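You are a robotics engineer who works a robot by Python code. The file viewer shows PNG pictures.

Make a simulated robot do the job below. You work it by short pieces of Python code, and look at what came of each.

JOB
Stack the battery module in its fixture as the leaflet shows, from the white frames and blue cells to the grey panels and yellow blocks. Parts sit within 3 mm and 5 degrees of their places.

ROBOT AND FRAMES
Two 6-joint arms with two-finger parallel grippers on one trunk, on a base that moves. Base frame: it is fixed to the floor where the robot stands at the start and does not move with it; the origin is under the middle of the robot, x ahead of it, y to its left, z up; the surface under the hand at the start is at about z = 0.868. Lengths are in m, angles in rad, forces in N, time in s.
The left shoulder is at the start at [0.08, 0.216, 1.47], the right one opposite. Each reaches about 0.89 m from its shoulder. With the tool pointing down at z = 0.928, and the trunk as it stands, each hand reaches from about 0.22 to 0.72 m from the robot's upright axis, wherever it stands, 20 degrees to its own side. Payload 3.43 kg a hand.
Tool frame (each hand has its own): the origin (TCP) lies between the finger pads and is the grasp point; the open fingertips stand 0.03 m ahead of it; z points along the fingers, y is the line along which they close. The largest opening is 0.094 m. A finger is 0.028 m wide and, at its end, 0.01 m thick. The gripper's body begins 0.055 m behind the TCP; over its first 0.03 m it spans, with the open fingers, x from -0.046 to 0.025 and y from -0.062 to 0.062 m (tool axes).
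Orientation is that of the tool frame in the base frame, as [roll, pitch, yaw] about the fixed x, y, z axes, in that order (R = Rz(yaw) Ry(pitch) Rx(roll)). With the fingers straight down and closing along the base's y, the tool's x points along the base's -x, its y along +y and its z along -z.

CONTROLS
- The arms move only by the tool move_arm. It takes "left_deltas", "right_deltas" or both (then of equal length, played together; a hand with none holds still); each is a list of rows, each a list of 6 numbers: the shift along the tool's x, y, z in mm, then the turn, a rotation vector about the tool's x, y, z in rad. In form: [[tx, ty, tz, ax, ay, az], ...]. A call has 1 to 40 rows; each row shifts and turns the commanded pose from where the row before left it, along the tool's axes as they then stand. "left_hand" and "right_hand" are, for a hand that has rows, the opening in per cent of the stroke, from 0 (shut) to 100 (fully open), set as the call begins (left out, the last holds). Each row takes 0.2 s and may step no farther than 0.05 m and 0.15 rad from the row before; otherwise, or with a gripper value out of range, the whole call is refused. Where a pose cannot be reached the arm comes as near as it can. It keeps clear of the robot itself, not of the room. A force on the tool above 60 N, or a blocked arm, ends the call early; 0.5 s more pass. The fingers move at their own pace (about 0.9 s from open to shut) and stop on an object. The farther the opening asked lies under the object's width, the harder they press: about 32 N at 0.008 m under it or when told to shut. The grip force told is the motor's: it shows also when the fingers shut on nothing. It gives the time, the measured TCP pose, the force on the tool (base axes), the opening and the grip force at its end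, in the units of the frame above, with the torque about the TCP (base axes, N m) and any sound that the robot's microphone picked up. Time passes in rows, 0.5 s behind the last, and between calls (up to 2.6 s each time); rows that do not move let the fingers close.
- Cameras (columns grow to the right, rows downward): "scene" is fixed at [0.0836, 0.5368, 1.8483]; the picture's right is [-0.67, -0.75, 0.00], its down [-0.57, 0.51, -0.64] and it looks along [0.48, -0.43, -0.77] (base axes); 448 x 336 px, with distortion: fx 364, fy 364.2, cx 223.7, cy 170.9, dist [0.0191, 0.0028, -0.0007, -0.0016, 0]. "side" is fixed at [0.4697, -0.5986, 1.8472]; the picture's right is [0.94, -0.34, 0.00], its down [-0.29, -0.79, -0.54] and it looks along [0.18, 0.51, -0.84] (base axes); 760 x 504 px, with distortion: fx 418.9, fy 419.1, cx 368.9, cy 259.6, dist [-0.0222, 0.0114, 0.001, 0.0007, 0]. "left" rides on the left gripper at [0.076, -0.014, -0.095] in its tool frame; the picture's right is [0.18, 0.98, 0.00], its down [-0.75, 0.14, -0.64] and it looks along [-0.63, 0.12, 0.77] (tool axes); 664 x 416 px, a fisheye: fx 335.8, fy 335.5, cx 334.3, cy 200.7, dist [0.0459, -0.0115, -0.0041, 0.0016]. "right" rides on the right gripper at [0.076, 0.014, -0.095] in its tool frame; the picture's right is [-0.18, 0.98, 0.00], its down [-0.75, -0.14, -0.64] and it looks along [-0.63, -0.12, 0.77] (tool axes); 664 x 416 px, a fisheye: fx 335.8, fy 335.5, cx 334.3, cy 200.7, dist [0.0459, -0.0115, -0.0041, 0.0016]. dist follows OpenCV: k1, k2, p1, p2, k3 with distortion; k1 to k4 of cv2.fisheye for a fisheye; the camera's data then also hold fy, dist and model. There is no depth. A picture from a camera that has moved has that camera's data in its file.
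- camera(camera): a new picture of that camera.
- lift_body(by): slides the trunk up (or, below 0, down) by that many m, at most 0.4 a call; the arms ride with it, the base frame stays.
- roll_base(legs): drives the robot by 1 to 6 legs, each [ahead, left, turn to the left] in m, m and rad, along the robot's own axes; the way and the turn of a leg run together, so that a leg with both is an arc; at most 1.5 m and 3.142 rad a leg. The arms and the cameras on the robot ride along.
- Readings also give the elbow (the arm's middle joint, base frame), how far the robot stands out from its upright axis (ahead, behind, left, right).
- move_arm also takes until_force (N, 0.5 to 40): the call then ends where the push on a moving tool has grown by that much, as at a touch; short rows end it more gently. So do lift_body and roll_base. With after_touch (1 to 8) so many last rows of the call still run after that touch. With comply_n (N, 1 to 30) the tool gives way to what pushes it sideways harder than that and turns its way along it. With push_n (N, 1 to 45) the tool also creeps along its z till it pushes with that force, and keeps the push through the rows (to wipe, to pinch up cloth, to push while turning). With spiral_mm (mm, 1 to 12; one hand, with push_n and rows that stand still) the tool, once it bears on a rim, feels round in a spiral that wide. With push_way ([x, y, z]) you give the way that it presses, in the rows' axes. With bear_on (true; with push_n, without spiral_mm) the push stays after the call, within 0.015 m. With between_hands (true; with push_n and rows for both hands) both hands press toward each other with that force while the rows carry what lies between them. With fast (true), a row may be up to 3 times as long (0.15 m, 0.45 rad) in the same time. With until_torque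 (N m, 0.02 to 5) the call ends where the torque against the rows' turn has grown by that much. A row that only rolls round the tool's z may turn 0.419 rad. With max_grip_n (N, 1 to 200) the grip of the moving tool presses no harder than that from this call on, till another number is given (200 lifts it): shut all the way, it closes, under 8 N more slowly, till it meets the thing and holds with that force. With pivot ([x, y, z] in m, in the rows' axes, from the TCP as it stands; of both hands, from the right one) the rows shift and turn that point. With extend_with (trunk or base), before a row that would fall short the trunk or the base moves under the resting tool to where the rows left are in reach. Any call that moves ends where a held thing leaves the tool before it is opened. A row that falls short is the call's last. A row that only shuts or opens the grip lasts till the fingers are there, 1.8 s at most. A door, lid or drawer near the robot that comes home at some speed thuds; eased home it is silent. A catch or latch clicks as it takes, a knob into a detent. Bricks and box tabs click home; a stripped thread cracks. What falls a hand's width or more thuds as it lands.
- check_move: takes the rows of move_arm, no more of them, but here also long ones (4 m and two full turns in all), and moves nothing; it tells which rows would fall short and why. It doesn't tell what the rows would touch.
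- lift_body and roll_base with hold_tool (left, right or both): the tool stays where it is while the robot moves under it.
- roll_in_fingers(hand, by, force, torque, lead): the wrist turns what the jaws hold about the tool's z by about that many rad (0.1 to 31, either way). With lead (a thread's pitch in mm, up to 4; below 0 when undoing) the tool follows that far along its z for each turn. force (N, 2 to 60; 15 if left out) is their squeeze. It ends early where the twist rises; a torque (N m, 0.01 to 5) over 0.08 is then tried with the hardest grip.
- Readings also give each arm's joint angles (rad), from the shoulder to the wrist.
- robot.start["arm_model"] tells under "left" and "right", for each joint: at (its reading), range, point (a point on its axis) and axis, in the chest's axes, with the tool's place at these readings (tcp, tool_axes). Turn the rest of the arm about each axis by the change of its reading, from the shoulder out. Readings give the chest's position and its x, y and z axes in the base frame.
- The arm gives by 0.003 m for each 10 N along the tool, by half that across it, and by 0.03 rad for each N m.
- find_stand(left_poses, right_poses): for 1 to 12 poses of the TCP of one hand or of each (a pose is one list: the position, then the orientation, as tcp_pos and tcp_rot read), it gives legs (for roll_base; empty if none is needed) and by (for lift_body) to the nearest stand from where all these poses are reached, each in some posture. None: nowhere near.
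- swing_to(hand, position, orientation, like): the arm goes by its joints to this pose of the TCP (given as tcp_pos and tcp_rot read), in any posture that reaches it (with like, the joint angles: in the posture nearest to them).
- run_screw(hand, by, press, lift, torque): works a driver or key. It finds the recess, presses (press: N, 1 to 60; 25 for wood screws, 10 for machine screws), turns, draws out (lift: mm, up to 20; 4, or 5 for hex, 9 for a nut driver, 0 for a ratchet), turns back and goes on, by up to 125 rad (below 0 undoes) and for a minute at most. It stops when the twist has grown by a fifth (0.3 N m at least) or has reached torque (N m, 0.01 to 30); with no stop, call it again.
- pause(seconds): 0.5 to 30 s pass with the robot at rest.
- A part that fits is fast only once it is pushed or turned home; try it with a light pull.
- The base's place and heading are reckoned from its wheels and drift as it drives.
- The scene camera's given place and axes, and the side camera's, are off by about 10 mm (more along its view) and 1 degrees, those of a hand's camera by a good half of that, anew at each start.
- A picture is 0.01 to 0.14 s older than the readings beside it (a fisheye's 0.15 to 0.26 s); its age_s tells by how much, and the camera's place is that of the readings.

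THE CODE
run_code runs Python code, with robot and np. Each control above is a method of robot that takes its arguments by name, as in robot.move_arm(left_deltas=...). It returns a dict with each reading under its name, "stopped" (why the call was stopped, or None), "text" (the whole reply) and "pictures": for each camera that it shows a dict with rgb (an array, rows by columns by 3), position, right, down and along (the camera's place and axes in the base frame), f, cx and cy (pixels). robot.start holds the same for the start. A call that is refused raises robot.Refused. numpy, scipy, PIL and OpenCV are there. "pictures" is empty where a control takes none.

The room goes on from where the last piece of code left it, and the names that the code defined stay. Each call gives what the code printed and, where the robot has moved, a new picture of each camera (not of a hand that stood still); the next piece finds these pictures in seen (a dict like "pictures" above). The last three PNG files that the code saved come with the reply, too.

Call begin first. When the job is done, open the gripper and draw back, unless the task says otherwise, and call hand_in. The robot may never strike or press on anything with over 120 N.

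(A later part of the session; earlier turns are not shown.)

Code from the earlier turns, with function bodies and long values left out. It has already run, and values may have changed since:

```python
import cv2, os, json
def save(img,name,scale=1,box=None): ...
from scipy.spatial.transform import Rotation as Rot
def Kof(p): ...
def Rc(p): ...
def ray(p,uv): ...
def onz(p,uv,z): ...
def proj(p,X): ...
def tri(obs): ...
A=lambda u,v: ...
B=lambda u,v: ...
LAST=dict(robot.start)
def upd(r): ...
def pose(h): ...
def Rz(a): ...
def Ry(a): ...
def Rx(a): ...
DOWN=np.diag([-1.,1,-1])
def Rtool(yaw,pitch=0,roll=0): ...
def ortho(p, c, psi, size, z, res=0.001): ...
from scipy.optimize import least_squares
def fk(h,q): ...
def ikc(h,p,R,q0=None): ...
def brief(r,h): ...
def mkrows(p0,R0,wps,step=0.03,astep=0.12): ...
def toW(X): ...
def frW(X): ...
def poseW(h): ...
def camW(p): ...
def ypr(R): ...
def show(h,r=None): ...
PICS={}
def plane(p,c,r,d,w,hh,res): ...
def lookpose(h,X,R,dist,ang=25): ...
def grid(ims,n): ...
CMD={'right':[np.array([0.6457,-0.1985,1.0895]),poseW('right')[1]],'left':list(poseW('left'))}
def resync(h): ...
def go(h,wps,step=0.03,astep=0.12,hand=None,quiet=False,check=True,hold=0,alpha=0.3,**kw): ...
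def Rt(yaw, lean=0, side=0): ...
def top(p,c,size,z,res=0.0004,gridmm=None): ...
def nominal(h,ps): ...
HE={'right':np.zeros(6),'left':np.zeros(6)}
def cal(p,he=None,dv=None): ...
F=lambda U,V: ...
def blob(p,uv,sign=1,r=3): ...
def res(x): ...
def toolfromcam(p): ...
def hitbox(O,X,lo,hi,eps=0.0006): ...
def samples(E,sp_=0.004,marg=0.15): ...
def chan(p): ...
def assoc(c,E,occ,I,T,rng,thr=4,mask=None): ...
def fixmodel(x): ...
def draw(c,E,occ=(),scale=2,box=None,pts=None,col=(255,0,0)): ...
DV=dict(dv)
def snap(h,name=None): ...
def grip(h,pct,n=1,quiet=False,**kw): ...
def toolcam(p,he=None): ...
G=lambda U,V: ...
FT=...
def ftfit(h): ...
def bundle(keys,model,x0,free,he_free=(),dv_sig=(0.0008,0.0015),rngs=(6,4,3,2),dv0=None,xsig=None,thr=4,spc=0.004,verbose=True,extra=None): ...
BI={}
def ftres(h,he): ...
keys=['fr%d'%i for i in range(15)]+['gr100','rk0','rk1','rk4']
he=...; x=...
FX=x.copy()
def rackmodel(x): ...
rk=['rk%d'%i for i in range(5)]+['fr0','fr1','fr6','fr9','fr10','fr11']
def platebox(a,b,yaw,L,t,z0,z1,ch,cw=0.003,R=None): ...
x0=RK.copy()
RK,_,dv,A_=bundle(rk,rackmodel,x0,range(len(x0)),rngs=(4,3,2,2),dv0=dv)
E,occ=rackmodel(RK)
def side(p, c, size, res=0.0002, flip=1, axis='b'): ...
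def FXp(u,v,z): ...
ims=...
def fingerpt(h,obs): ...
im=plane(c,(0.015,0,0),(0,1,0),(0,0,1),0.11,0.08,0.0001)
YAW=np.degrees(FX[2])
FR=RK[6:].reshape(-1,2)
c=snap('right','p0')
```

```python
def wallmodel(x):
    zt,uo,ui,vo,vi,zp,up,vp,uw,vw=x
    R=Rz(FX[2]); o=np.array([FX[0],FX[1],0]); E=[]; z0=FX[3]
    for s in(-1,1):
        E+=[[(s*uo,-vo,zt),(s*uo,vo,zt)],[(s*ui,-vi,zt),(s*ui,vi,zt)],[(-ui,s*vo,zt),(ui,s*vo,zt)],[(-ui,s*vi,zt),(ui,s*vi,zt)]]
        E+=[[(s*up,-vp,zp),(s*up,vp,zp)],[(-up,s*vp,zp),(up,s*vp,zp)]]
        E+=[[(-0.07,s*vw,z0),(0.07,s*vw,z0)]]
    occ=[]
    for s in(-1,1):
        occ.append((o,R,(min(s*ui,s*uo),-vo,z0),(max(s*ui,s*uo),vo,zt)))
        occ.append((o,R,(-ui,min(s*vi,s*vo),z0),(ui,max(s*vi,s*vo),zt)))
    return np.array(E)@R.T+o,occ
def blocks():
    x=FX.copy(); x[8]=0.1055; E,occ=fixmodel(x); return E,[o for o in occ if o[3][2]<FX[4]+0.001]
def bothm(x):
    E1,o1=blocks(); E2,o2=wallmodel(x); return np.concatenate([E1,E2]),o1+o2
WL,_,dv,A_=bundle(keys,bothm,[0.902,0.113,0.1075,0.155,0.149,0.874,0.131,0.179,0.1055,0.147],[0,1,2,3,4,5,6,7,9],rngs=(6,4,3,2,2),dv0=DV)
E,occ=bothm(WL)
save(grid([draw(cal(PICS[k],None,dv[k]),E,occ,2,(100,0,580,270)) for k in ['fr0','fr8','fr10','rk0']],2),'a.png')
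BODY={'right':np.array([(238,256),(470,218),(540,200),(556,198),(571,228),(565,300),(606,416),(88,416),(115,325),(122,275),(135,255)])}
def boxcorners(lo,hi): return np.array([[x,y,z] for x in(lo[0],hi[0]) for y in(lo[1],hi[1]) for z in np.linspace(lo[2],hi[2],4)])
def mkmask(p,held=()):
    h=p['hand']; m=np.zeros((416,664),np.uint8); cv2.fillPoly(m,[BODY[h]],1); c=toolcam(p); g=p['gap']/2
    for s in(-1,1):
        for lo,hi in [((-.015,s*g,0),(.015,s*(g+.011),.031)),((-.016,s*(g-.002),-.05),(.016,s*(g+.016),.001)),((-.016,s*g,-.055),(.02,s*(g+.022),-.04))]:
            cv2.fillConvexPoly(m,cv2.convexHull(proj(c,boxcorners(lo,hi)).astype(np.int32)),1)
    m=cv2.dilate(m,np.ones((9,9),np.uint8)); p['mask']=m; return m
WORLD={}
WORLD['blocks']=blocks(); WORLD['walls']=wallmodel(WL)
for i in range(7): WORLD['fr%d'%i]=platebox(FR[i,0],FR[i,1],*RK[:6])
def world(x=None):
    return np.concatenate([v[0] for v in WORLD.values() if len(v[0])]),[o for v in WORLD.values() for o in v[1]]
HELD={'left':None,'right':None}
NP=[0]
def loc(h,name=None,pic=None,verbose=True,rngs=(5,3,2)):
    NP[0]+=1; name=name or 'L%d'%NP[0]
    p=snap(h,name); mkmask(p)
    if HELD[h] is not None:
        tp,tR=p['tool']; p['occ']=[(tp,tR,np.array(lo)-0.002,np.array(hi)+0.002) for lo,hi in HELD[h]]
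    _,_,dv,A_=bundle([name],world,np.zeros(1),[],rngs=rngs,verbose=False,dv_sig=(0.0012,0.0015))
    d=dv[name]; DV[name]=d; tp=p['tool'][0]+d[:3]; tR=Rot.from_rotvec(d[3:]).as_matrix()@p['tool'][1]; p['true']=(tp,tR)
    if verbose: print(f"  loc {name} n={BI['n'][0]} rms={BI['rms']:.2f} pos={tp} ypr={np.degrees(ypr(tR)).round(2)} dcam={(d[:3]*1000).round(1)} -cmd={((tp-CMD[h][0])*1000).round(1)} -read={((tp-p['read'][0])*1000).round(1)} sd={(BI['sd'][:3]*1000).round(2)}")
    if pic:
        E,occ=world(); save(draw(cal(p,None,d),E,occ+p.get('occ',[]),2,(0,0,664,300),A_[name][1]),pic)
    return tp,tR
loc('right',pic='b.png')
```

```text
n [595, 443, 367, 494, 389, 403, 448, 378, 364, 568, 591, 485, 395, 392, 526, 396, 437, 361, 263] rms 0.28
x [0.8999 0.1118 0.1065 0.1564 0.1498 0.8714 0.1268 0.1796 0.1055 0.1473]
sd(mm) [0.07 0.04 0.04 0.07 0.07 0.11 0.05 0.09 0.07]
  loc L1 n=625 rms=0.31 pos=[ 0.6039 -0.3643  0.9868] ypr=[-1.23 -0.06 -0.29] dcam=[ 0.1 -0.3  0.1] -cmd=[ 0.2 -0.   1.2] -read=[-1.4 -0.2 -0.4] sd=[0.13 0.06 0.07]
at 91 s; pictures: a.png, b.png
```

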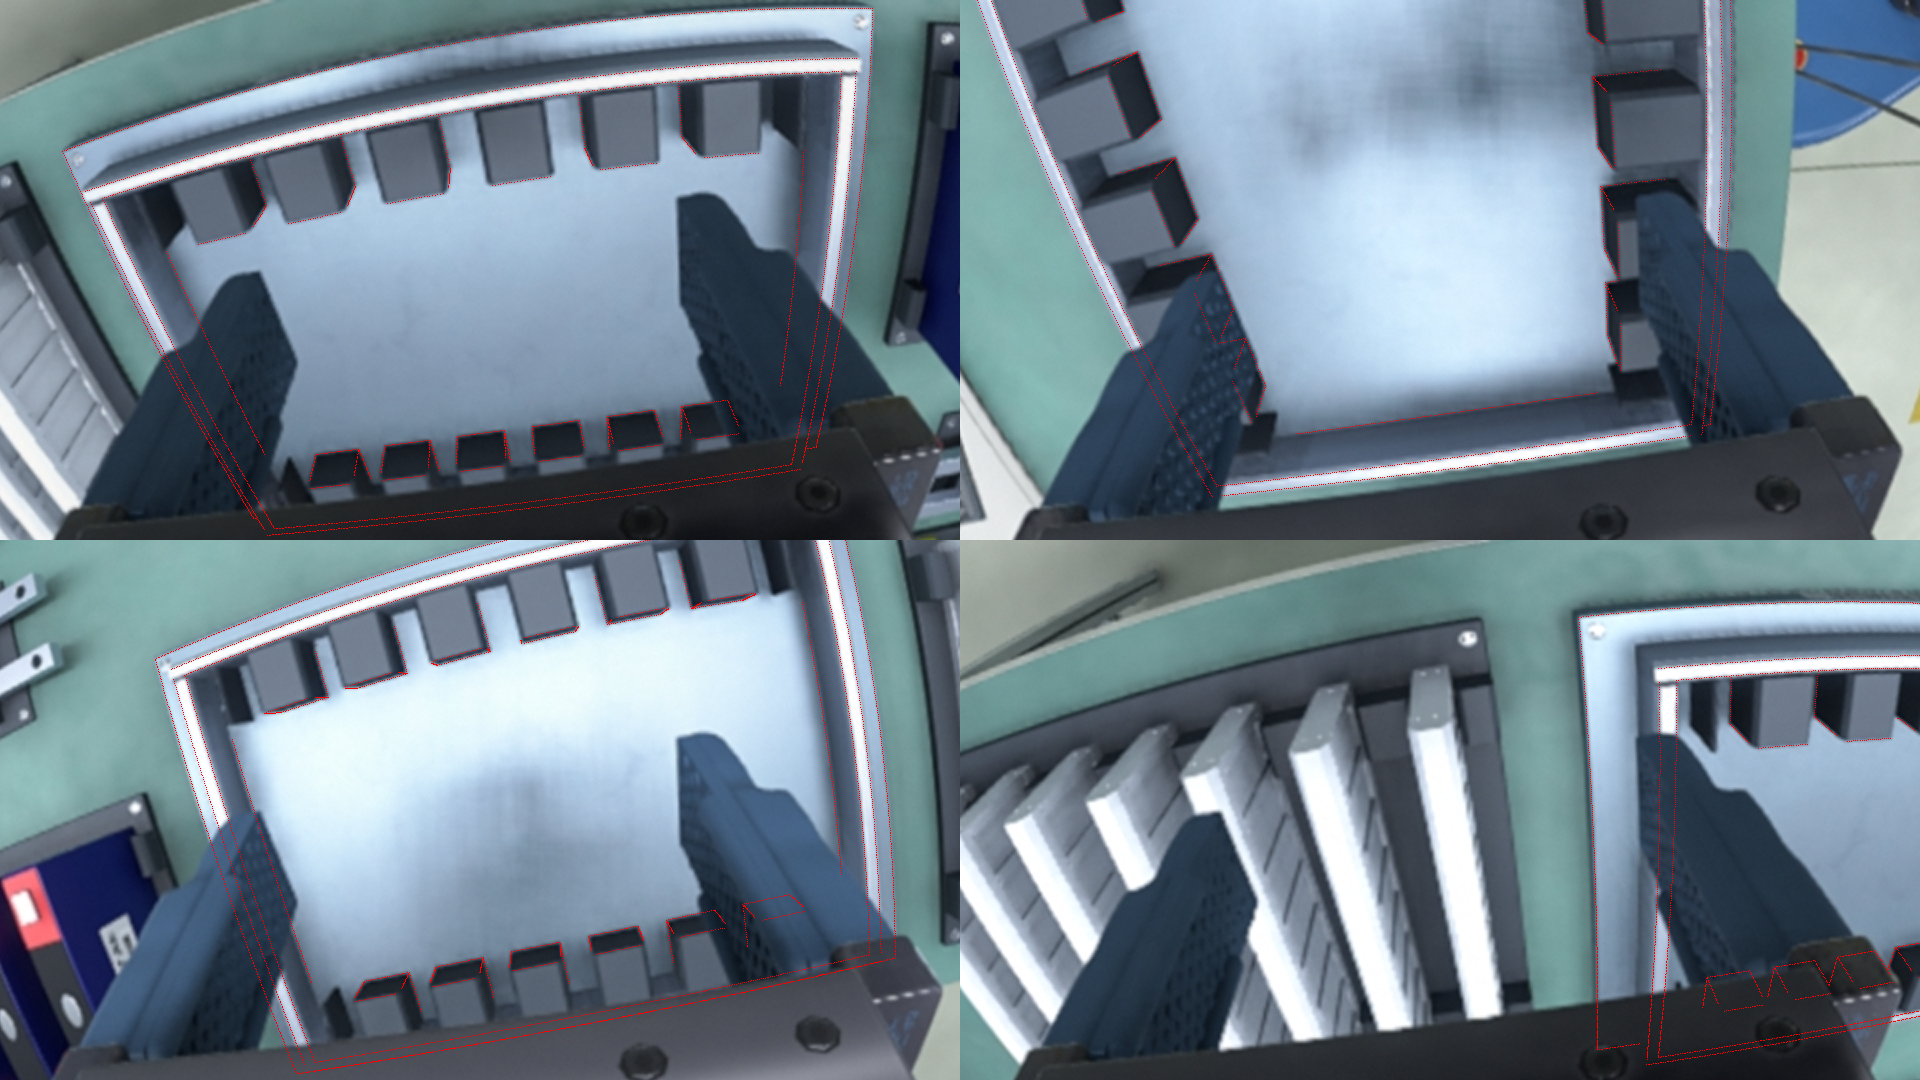

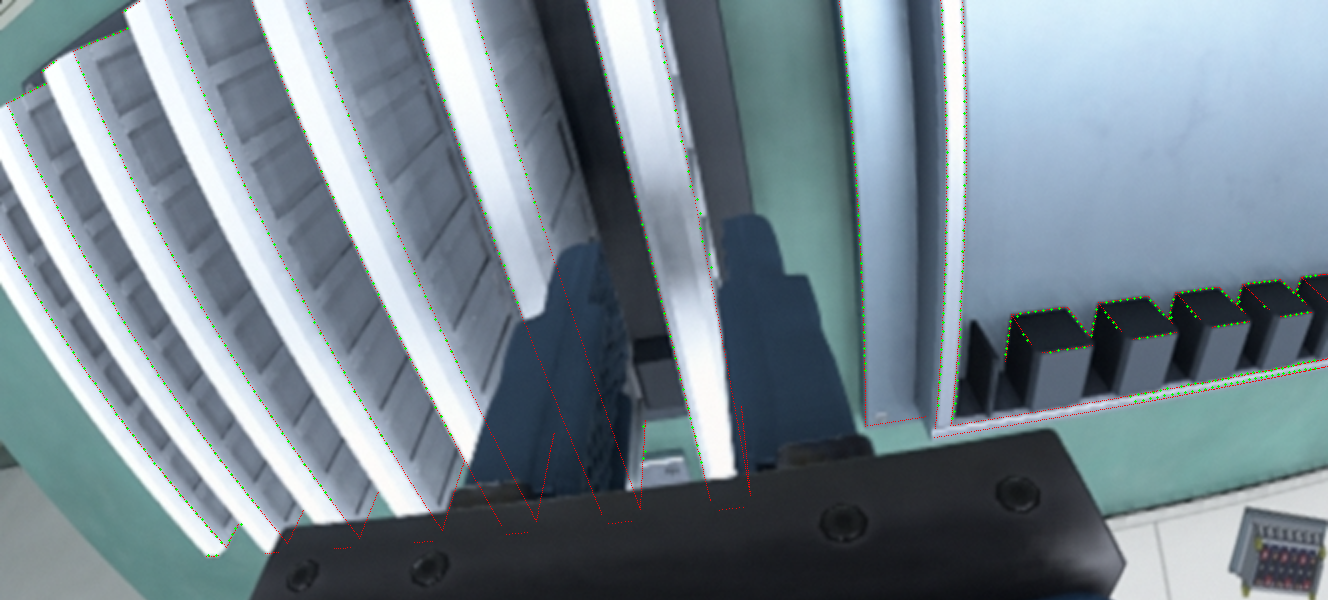

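```python
go.__defaults__=(0.03,0.12,None,False,True,0,0.0)
def vis(h,k=0.7,**kw):
    tp,tR=loc(h,**kw); p,R=CMD[h]
    CMD[h]=[p+k*(tp-p),Rot.from_rotvec(k*Rot.from_matrix(tR@R.T).as_rotvec()).as_matrix()@R]
    return tp,tR
def servo(h,p,R,tol=0.0005,atol=0.25,n=4,ax=(1,1,0.3),**kw):
    p=np.array(p,float)
    for i in range(n+1):
        tp,tR=vis(h,verbose=False,**kw); e=tp-p; er=np.degrees(Rot.from_matrix(tR@R.T).as_rotvec())
        print(f"  servo {i} e={(e*1000).round(1)} er={er.round(2)} n={BI['n'][0]} rms={BI['rms']:.2f} sd={(BI['sd'][:3]*1000).round(2)}")
        if (np.abs(e*ax).max()<tol and np.abs(er).max()<atol) or i==n: break
        go(h,[(p,R)],hold=3,quiet=True,check=False)
    return tp,tR
h='right'; i=6; R0=Rt(YAW)
vis(h,verbose=False)
go(h,[((FR[i,0],FR[i,1],0.982),R0)],hold=3)
servo(h,(FR[i,0],FR[i,1],0.982),R0)
go(h,[((FR[i,0],FR[i,1],0.940),R0)],step=0.005,until_force=8,hold=2)
tp,tR=vis(h,pic='a.png')
```

```text
err [ 0.7 -1.2 -5.5] t=93.5 r W=[ 0.5997 -0.6055  0.9765] ypr=[-0.77 -0.   -0.15] F=[ 0.6 -0.  -0.2] T=[-0.04 -0.    0.02] gap=0.0258 gf=0.0 q=[0.553, 0.492, 0.0, 1.127, -0.002, -1.62, -0.543] cz=1.504
  servo 0 e=[-0.   0.1 -5.5] er=[-0.09  0.1   0.16] n=271 rms=0.23 sd=[0.38 0.06 0.17]
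  servo 1 e=[ 0.3 -0.2 -1.1] er=[ 0.19 -0.33  0.15] n=284 rms=0.21 sd=[0.37 0.06 0.17]
  servo 2 e=[ 0.9  0.3 -0.3] er=[-0.11  0.12  0.14] n=286 rms=0.23 sd=[0.38 0.06 0.17]
  servo 3 e=[-0.6  0.6  0.4] er=[-0.11  0.11 -0.38] n=292 rms=0.26 sd=[0.38 0.06 0.17]
  servo 4 e=[-1.2 -0.2  0.1] er=[ 0.2  -0.27  0.16] n=289 rms=0.22 sd=[0.38 0.06 0.17]
err [ 0.8 -1.6  0.5] t=99.5 r W=[ 0.5998 -0.6059  0.9405] ypr=[-0.71 -0.11 -0.09] F=[ 0.5 -0.3  0.1] T=[0.   0.01 0.01] gap=0.0258 gf=0.1 q=[0.553, 0.515, 0.0, 0.976, -0.002, -1.492, -0.545] cz=1.504
  loc L8 n=195 rms=0.28 pos=[ 0.5996 -0.6056  0.9402] ypr=[-0.8  -0.24 -0.1 ] dcam=[0.1 0.8 0.7] -cmd=[ 0.6 -1.3  0.2] -read=[-0.2  0.3 -0.3] sd=[0.45 0.05 0.14]
at 100 s; pictures: scene, right, side, a.png
```

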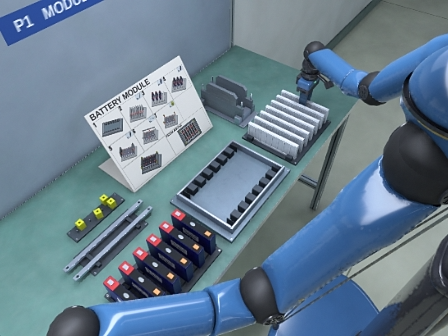

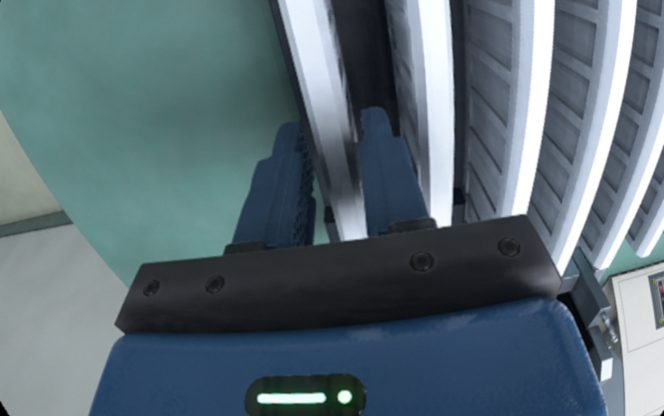

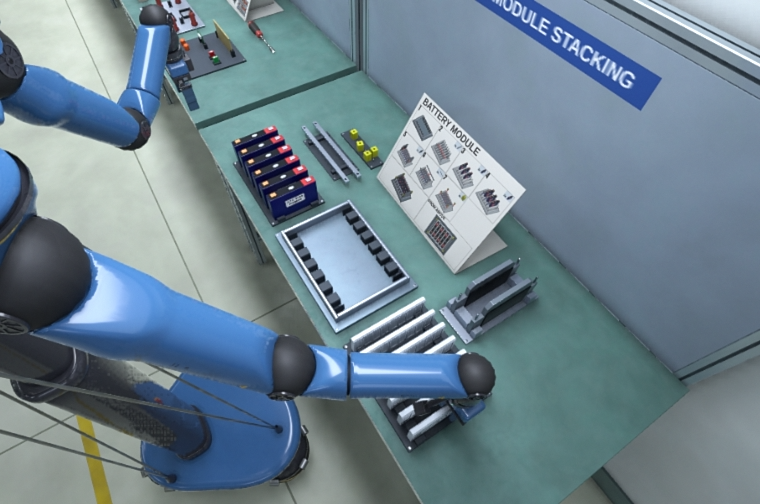

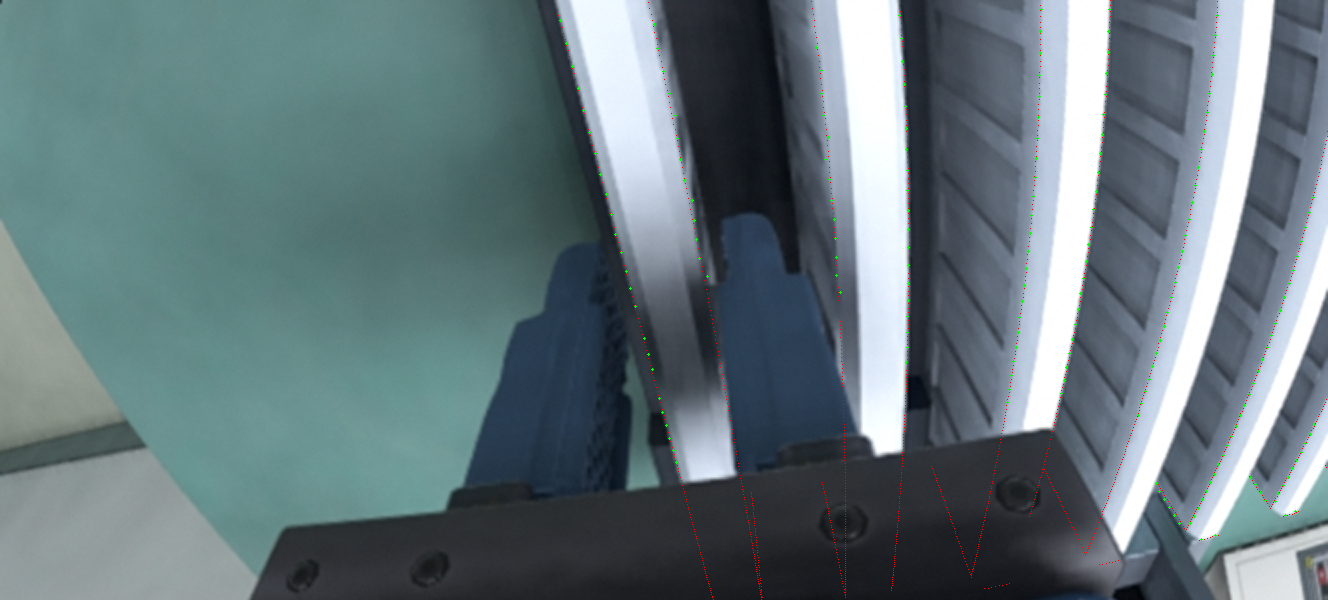

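```python
def vis(h,k=0.7,kr=0.3,**kw):
    tp,tR=loc(h,**kw); p,R=CMD[h]
    CMD[h]=[p+k*(tp-p),Rot.from_rotvec(kr*Rot.from_matrix(tR@R.T).as_rotvec()).as_matrix()@R]
    return tp,tR
servo.__defaults__=(0.0006,0.45,4,(1,1,0.3))
grip(h,0,4)
tp,tR=loc(h)
top_c=np.array([FR[i,0],FR[i,1],RK[4]]); INH=tR.T@(top_c-tp); INR=tR.T@Rz(RK[0]); print('in hand',INH,np.degrees(Rot.from_matrix(DOWN@INR).as_rotvec()))
del WORLD['fr%d'%i]
HELD[h]=[((-0.105,-0.0075,INH[2]),(0.105,0.0075,INH[2]+0.069))]
p=CMD[h][0]
go(h,[(p+[0,0,0.025],None)],step=0.005,until_force=12,hold=2)
go(h,[((p[0],p[1],1.025),None)],step=0.02,hold=3)
tp,tR=vis(h,pic='a.png')
```

```text
t=100.9 r W=[ 0.5998 -0.6057  0.9404] ypr=[-0.71 -0.23 -0.09] F=[-0.2 -0.3 -0.1] T=[ 0.02 -0.04 -0.02] gap=0.0132 gf=31.8 q=[0.553, 0.515, 0.0, 0.977, -0.002, -1.494, -0.543] cz=1.504
  loc L9 n=184 rms=0.34 pos=[ 0.5998 -0.6051  0.9396] ypr=[-0.81 -0.2   0.07] dcam=[0.2 1.  0.1] -cmd=[ 0.4  0.1 -0.6] -read=[-0.   0.6 -0.8] sd=[0.49 0.07 0.22]
in hand [0.0009 0.0008 0.0029] [-0.067  -0.2014 -0.1328]
err [0.6 0.9 1.1] t=102.5 r W=[ 0.6    -0.6043  0.9662] ypr=[-0.71 -0.23 -0.09] F=[ 0.4 -0.3 -1.3] T=[0.02 0.01 0.02] gap=0.0132 gf=32.2 q=[0.552, 0.499, 0.0, 1.086, -0.002, -1.587, -0.541] cz=1.504
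err [-0.   2.2  0.7] t=103.8 r W=[ 0.5994 -0.6031  1.0257] ypr=[-0.71 -0.23 -0.09] F=[ 0.5 -1.  -2.8] T=[ 0.02 -0.   -0.01] gap=0.0132 gf=32.2 q=[0.553, 0.492, 0.0, 1.285, -0.002, -1.778, -0.543] cz=1.504
  loc L10 n=375 rms=0.26 pos=[ 0.5984 -0.6039  1.0263] ypr=[-0.81 -0.22 -0.07] dcam=[ 1.2 -0.4 -0.5] -cmd=[-1.   1.3  1.3] -read=[-1.  -0.9  0.6] sd=[0.39 0.1  0.3 ]
at 104 s; pictures: scene, right, side, a.png
```

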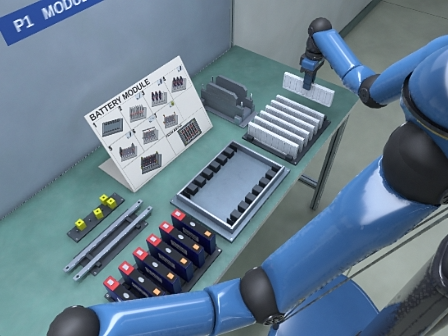

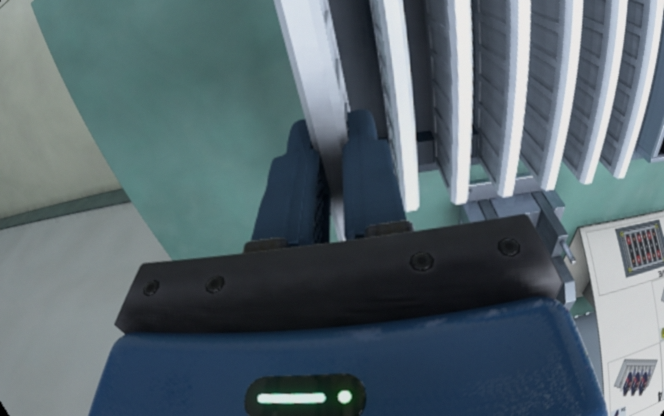

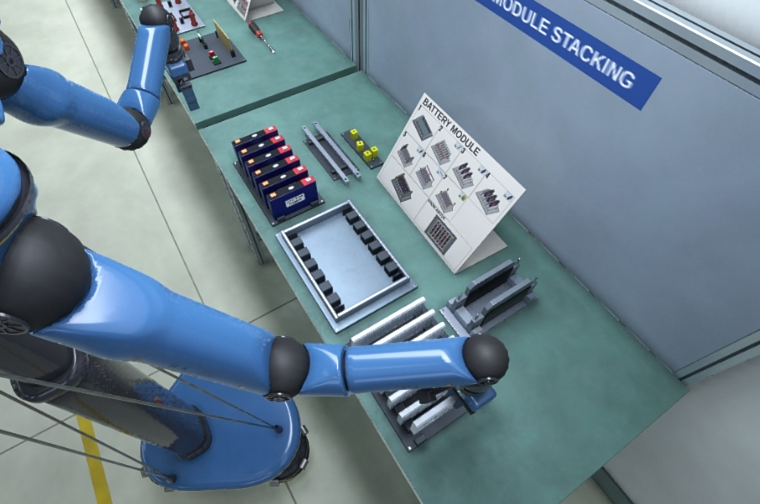

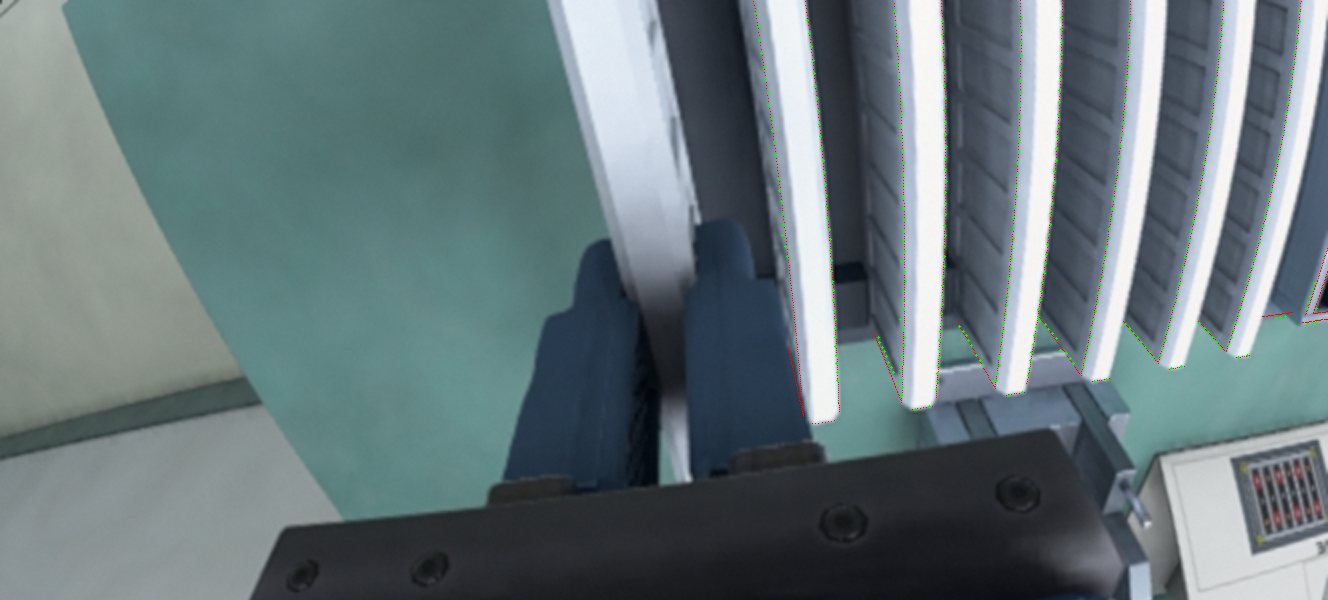

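```python
def slot(j,z): return FXp(0,(3-j)*FX[5],z)
j=0
tgt=slot(j,0)-R0@np.array([INH[0],0,0])
go(h,[((tgt[0],tgt[1],1.025),R0)],step=0.025,hold=1)
vis(h)
go(h,[((tgt[0],tgt[1],0.978),R0)],step=0.015,hold=3)
servo(h,(tgt[0],tgt[1],0.978),R0,pic='a.png')
r=go(h,[((tgt[0],tgt[1],0.966),R0)],step=0.002,until_force=8,hold=2)
vis(h,k=0,pic='b.png')
```

```text
err [ 1.  -0.2  1.6] t=109.4 r W=[ 0.62   -0.0003  1.0266] ypr=[-0.77  0.11 -0.03] F=[ 0.4  0.2 -1.8] T=[-0.05 -0.03  0.  ] gap=0.0132 gf=32.5 q=[-0.618, 0.649, 0.0, 1.018, -0.002, -1.663, 0.628] cz=1.504
  loc L11 n=571 rms=0.37 pos=[0.6182 0.0006 1.0272] ypr=[-0.75  0.18  0.03] dcam=[-0.6  1.6  1.3] -cmd=[-0.8  0.6  2.2] -read=[-1.8  0.8  0.6] sd=[0.25 0.17 0.24]
err [2.  0.1 1.9] t=110.9 r W=[0.621  0.0001 0.9799] ypr=[-0.77  0.11 -0.03] F=[ 0.5 -0.6 -1.2] T=[ 0.01  0.02 -0.04] gap=0.0132 gf=32.1 q=[-0.618, 0.67, 0.0, 0.829, -0.002, -1.496, 0.63] cz=1.5043
  servo 0 e=[-0.7  0.8  1.1] er=[ 0.04 -0.18  0.16] n=425 rms=0.42 sd=[0.19 0.14 0.23]
  servo 1 e=[-0.3  0.   0. ] er=[-0.02 -0.16  0.2 ] n=417 rms=0.42 sd=[0.19 0.14 0.23]
err [ 1.6 -0.7 -0.6] t=113.8 r W=[ 0.6206 -0.0007  0.9654] ypr=[-0.65 -0.06 -0.03] F=[-2.3  0.3 -0.9] T=[0.   0.1  0.02] gap=0.0132 gf=32.1 q=[-0.616, 0.691, 0.0, 0.749, 0.002, -1.44, 0.627] cz=1.5043
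  loc L14 n=438 rms=0.42 pos=[0.6188 0.0002 0.9658] ypr=[-0.74  0.02  0.03] dcam=[-0.9 -0.2  0.3] -cmd=[-0.2  0.2 -0.2] -read=[-1.8  0.9  0.4] sd=[0.16 0.13 0.24]
at 114 s; pictures: scene, right, side, a.png, b.png
```

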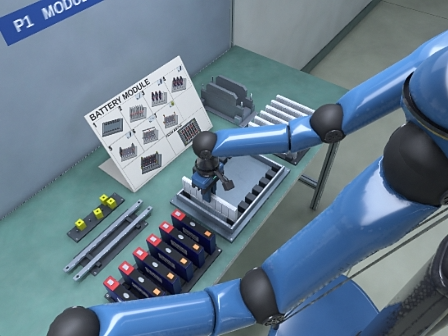

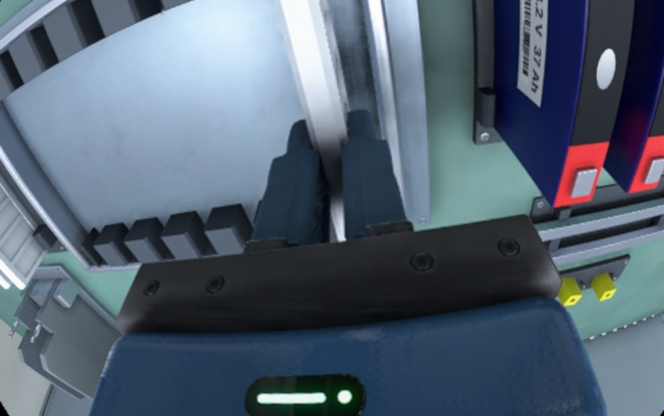

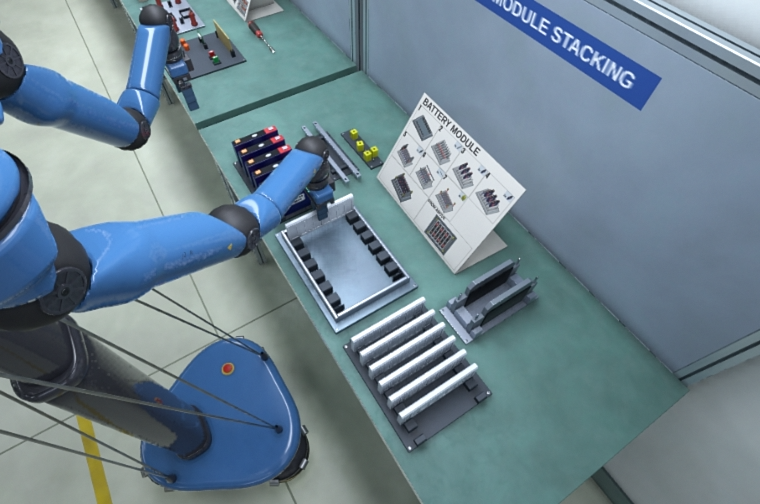

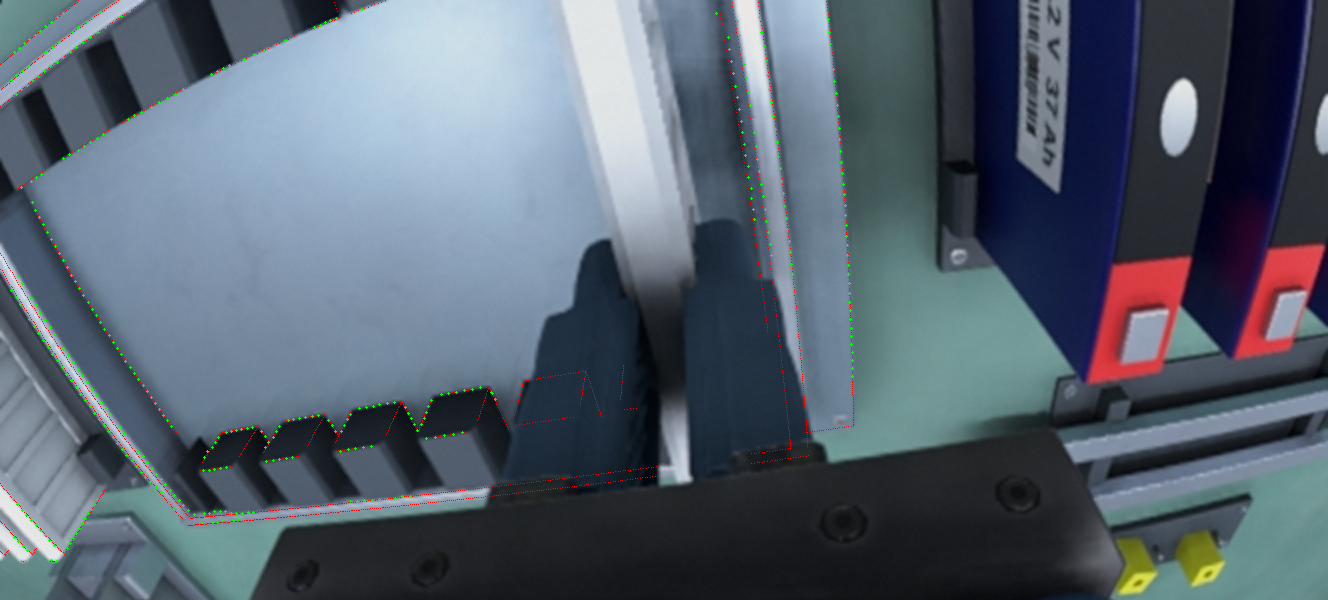

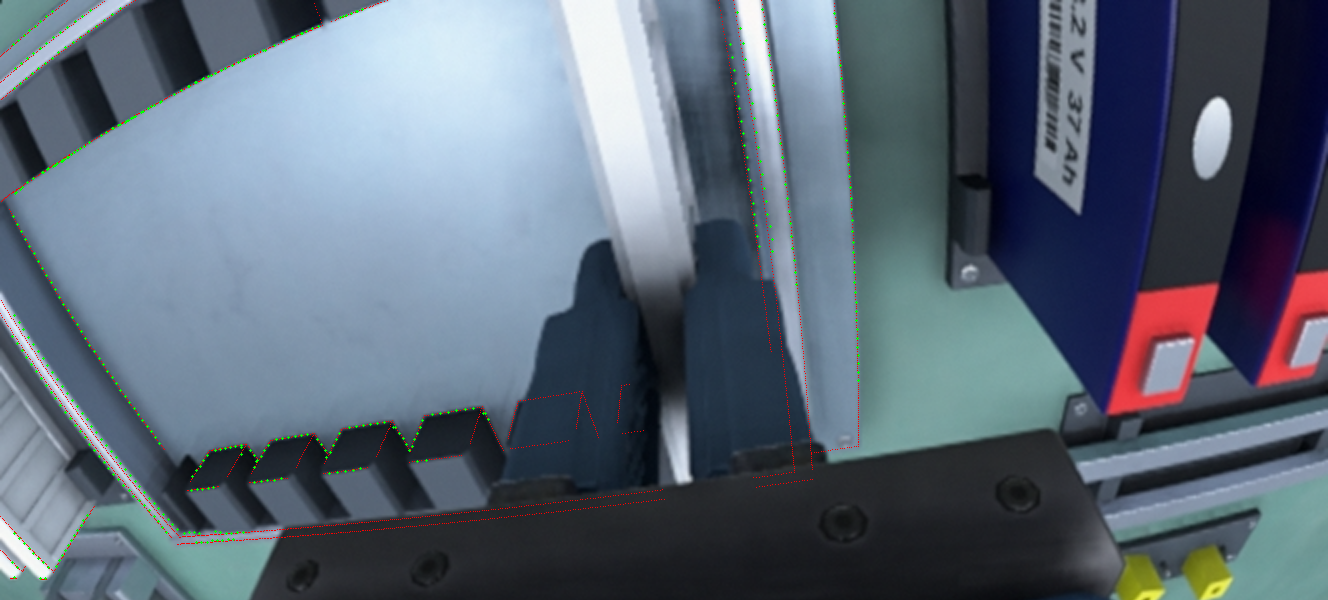

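```python
r=go(h,[((tgt[0]-0.0005,tgt[1],0.952),R0)],step=0.003,until_force=8,hold=2)
r=go(h,[((tgt[0]-0.0005,tgt[1],0.940),R0)],step=0.001,until_force=6,hold=2)
tp,tR=vis(h,k=0)
print('top z',tp[2]-INH[2])
```

```text
err [1.5 0.2 0.3] t=115.4 r W=[0.62   0.0001 0.9523] ypr=[-0.83  0.17  0.21] F=[-0.1  1.5 -2.2] T=[ 0.03 -0.04 -0.05] gap=0.0132 gf=31.4 q=[-0.616, 0.702, 0.0, 0.684, 0.0, -1.381, 0.63] cz=1.5043
err [0. 0. 0.] t=117.8 r W=[ 0.6201 -0.0006  0.9464] ypr=[-0.88 -0.17  0.21] F=[-1.5  1.5 -0.5] T=[ 0.07  0.06 -0.03] gap=0.0132 gf=32.3 q=[-0.613, 0.723, 0.0, 0.627, 0.005, -1.349, 0.625] cz=1.5057 STOPPED: stopped in row 9 (right hand): the force on the tool changed by as much as was asked; the commanded pose now lies on the row's line, as far along as the tool got | stopped in row 9 (right hand): the force on the tool changed by as much as was asked; the commanded pose now lies on the row's line, as far along as the tool got
  loc L15 n=372 rms=0.43 pos=[ 0.6191 -0.0003  0.947 ] ypr=[-0.87 -0.22  0.15] dcam=[-1.1 -0.1  0.1] -cmd=[-1.   0.3  0.6] -read=[-1.   0.3  0.6] sd=[0.14 0.12 0.24]
top z 0.9440961640168413
at 118 s; pictures: scene, right, side
```

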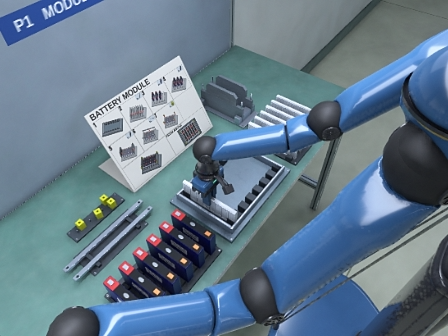

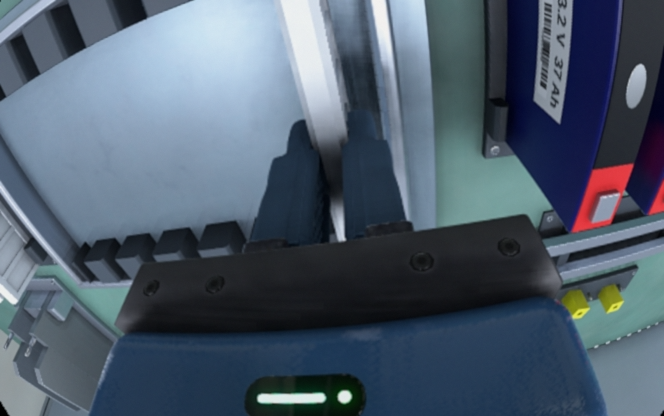

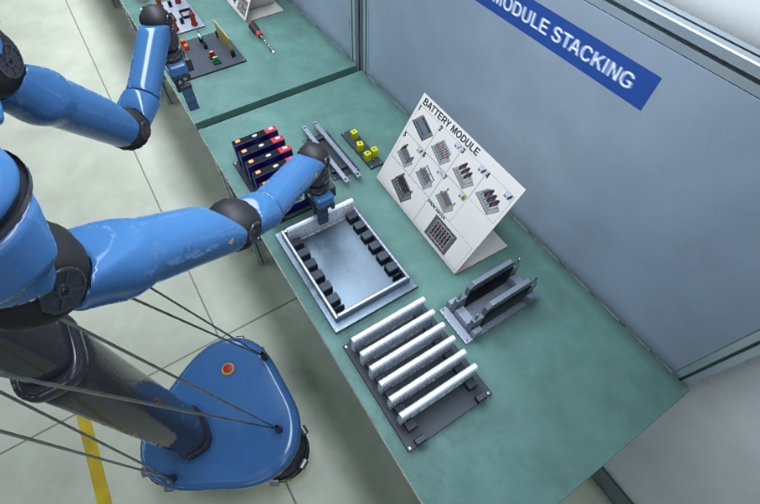

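```python
def go(h,wps,step=0.03,astep=0.12,hand=None,quiet=False,check=True,hold=0,**kw):
    p,R=CMD[h]
    rows=mkrows(p,R,wps,step,astep)+[[0.]*6]*hold
    if check:
        c=robot.check_move(**{h+'_deltas':rows[:40]})
        if 'every row is in reach' not in c['text']:
            print('NOT MOVED:',c['text']); raise RuntimeError('reach')
    for i in range(0,len(rows),40):
        a={h+'_deltas':rows[i:i+40]}
        if hand is not None: a[h+'_hand']=hand
        r=upd(robot.move_arm(**a,**kw))
        if r['stopped']: break
    pm,Rm=poseW(h)
    if r['stopped']:
        if len(wps)==1 and 'on the row' in r['stopped']:
            d=np.array(wps[0][0])-p; d/=np.linalg.norm(d); CMD[h]=[p+d*((pm-p)@d),R if wps[0][1] is None else wps[0][1]]
        else: resync(h)
    else:
        for p1,R1 in wps:
            p=np.array(p1,float); R=R if R1 is None else R1
        CMD[h]=[p,R]
    if not quiet or r['stopped']: show(h,r)
    return r
def show(h,r=None):
    r=LAST if r is None else r
    p,R=poseW(h)
    s=f"t={r['t']} {h[0]} W={p} ypr={np.degrees(ypr(R)).round(1)} F={toW(r[h+'_force']).round(1)} T={toW(r[h+'_wrist_torque']).round(2)} gap={r[h+'_finger_gap']} gf={r[h+'_finger_force']} q6,7={r[h+'_joint angles'][5:]}"
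    if r.get('stopped'): s+=' STOP: '+str(r['stopped']).replace("the force on the tool changed by as much as was asked; the commanded pose now lies on the row's line, as far along as the tool got",'touch')
    known=('t:','left_','right_','left joints','right joints','trunk travel','robot x','stands out','chest ','stopped')
    ex=[l for l in r.get('text','').split('\n') if l and not l.startswith(known)]
    if ex: s+=' | '+' | '.join(ex)
    print(s)
CMD[h]=[np.array([tgt[0]-0.0005,tgt[1],0.9464]),R0]
grip(h,27,3); HELD[h]=None
go(h,[((tgt[0],tgt[1],1.0),R0)],step=0.012,until_force=8)
go(h,[((0.56,-0.10,1.03),R0)],hold=3,hand=100)
def fitframe(j,keys):
    s=slot(j,0)
    def m(x):
        R=Rz(x[2])@Ry(x[4])@Rx(x[5]); e,o=platebox(x[0],x[1],0,RK[1],RK[2],x[3],x[3]+RK[4]-RK[3],RK[5],R=R); E,occ=world(); return np.concatenate([E,e]),occ+o
    x,_,dv,_=bundle(keys,m,[s[0],s[1],FX[2],FX[3],0,0],range(6),rngs=(4,3,2),verbose=False,xsig=[.002,.002,.02,.003,.02,.02])
    print('frame',j,'off mm',((x[:2]-s[:2])*1000).round(1),'z',round((x[3]-FX[3])*1000,1),'ang',np.degrees([x[2]-FX[2],x[4],x[5]]).round(2),'sd',(BI['sd'][:6]*1000).round(1))
    return x
loc(h,'chk0'); fitframe(0,['chk0'])
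```

```text
t=119.0 r W=[ 0.6219 -0.0006  0.9467] ypr=[-1.   0.1 -0.1] F=[ 0.3 -0.2  1. ] T=[ 0.01 -0.   -0.02] gap=0.0253 gf=0.0 q6,7=[-1.347, 0.628]
t=121.5 r W=[ 0.6221 -0.001   1.    ] ypr=[-0.9  0.1 -0.1] F=[-0.5  0.9  0.2] T=[-0.02 -0.02 -0.02] gap=0.0253 gf=0.1 q6,7=[-1.573, 0.63]
t=123.1 r W=[ 0.56   -0.0963  1.0305] ypr=[-1.3 -0.  -0.3] F=[-0.2  0.1  0.5] T=[-0.   -0.02  0.03] gap=0.0939 gf=0.0 q6,7=[-1.881, 0.539]
  loc chk0 n=784 rms=0.27 pos=[ 0.559  -0.0966  1.0307] ypr=[-1.19 -0.01 -0.17] dcam=[-0.2 -0.7 -0.1] -cmd=[-1.   3.4  0.7] -read=[-1.  -0.3  0.2] sd=[0.14 0.12 0.11]
frame 0 off mm [0.  0.1] z -2.4 ang [-0.11 -0.33 -0.58] sd [ 2.   1.3  8.4  2.  17.4 15.3]
at 123 s; pictures: scene, right, side
```

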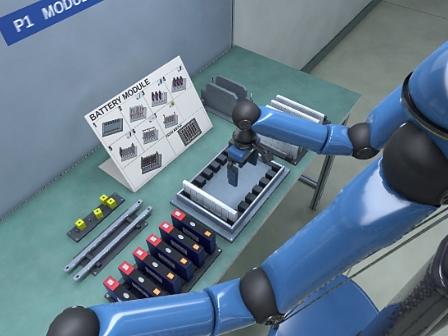

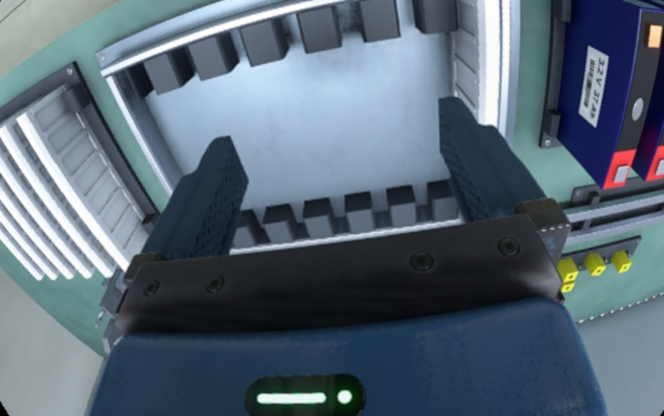

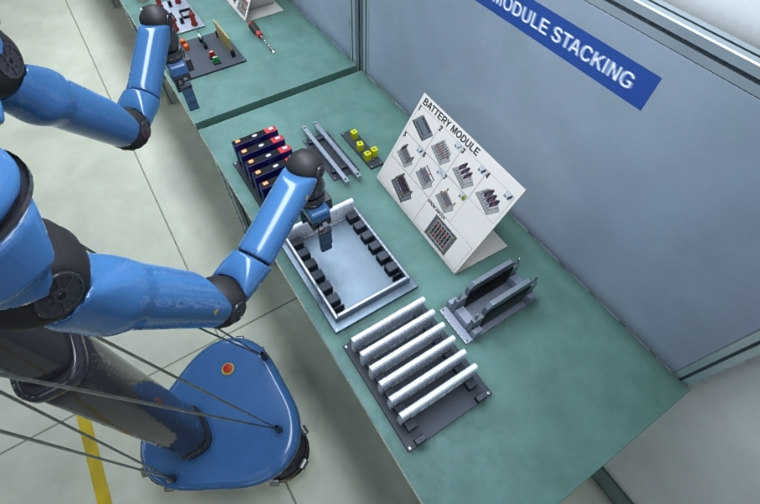

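```python
def addframe(j):
    s=slot(j,0); WORLD['in%d'%j]=platebox(s[0],s[1],FX[2],RK[1],RK[2],FX[3]-0.001,FX[3]-0.001+RK[4]-RK[3],RK[5])
addframe(0); vis('right',verbose=False)
go('right',[((0.60,-0.565,1.03),R0)],hand=27)
upd(robot.pause(seconds=0.5)); resync('left'); show('left')
h='left'
go(h,[((0.55,0.40,1.06),Rt(0)),((0.55,0.2,1.06),Rt(0,5))],hold=1)
views=[((0.52,-0.115,1.04),Rt(0)),((0.58,-0.135,1.00),Rt(0)),((0.50,-0.2,0.99),Rt(0)),((0.56,-0.13,1.08),Rt(0,20)),((0.60,-0.1,1.05),Rt(60,5)),((0.60,-0.18,1.04),Rt(90)),((0.62,-0.15,1.04),Rt(0,5)),((0.60,-0.08,1.04),Rt(-90)),((0.60,-0.16,1.00),Rt(-90)),((0.60,-0.11,1.08),Rt(-90,15,15)),((0.66,-0.125,1.06),Rt(-175)),((0.63,-0.135,1.08),Rt(-175,20)),((0.55,-0.17,0.99),Rt(-175,5)),((0.6,-0.15,1.04),Rt(-90)),((0.60,-0.15,0.99),Rt(0))]
lk=[]
for i,(p,R) in enumerate(views):
    try: go(h,[(p,R)],hold=3,quiet=True)
    except RuntimeError: continue
    snap(h,'fl%d'%i); lk.append('fl%d'%i)
show(h)
for pct in(100,70,40,20):
    grip(h,pct,3,quiet=True); snap(h,'gl%d'%pct)
save(grid([cv2.resize(PICS['gl%d'%k]['rgb'][60:280,150:540],None,fx=2.5,fy=2.5,interpolation=cv2.INTER_CUBIC) for k in(100,70,40,20)],2),'a.png')
save(PICS['fl1']['rgb'],'b.png',2)
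nominal('left',[PICS[k] for k in lk])
```

```text
t=126.8 r W=[ 0.6008 -0.5677  1.0284] ypr=[-1.1 -0.1  0.1] F=[ 0.9 -0.2  0.1] T=[-0.01  0.    0.05] gap=0.0253 gf=0.1 q6,7=[-1.815, -0.473]
t=127.3 l W=[0.4652 0.5137 1.0872] ypr=[-0.3 -0.  -0. ] F=[ 0.   0.  -0.5] T=[ 0.02 -0.02  0.01] gap=0.0941 gf=0.1 q6,7=[-1.965, -0.929]
t=130.3 l W=[0.548  0.2021 1.0612] ypr=[ 0.2  5.  -0. ] F=[ 0.2 -1.1 -0.1] T=[ 0.    0.01 -0.01] gap=0.0941 gf=0.0 q6,7=[-1.969, -0.243]
t=165.1 l W=[ 0.6019 -0.1492  0.9891] ypr=[ 0.3 -0.1  0.1] F=[ 0.5 -0.5  0.5] T=[-0.   -0.01  0.01] gap=0.0941 gf=0.1 q6,7=[-1.684, 0.52]
[ 0.0758 -0.0145 -0.0949] [0.0009 0.0009 0.0005]
at 170 s; pictures: scene, right, left, side, a.png, b.png
```

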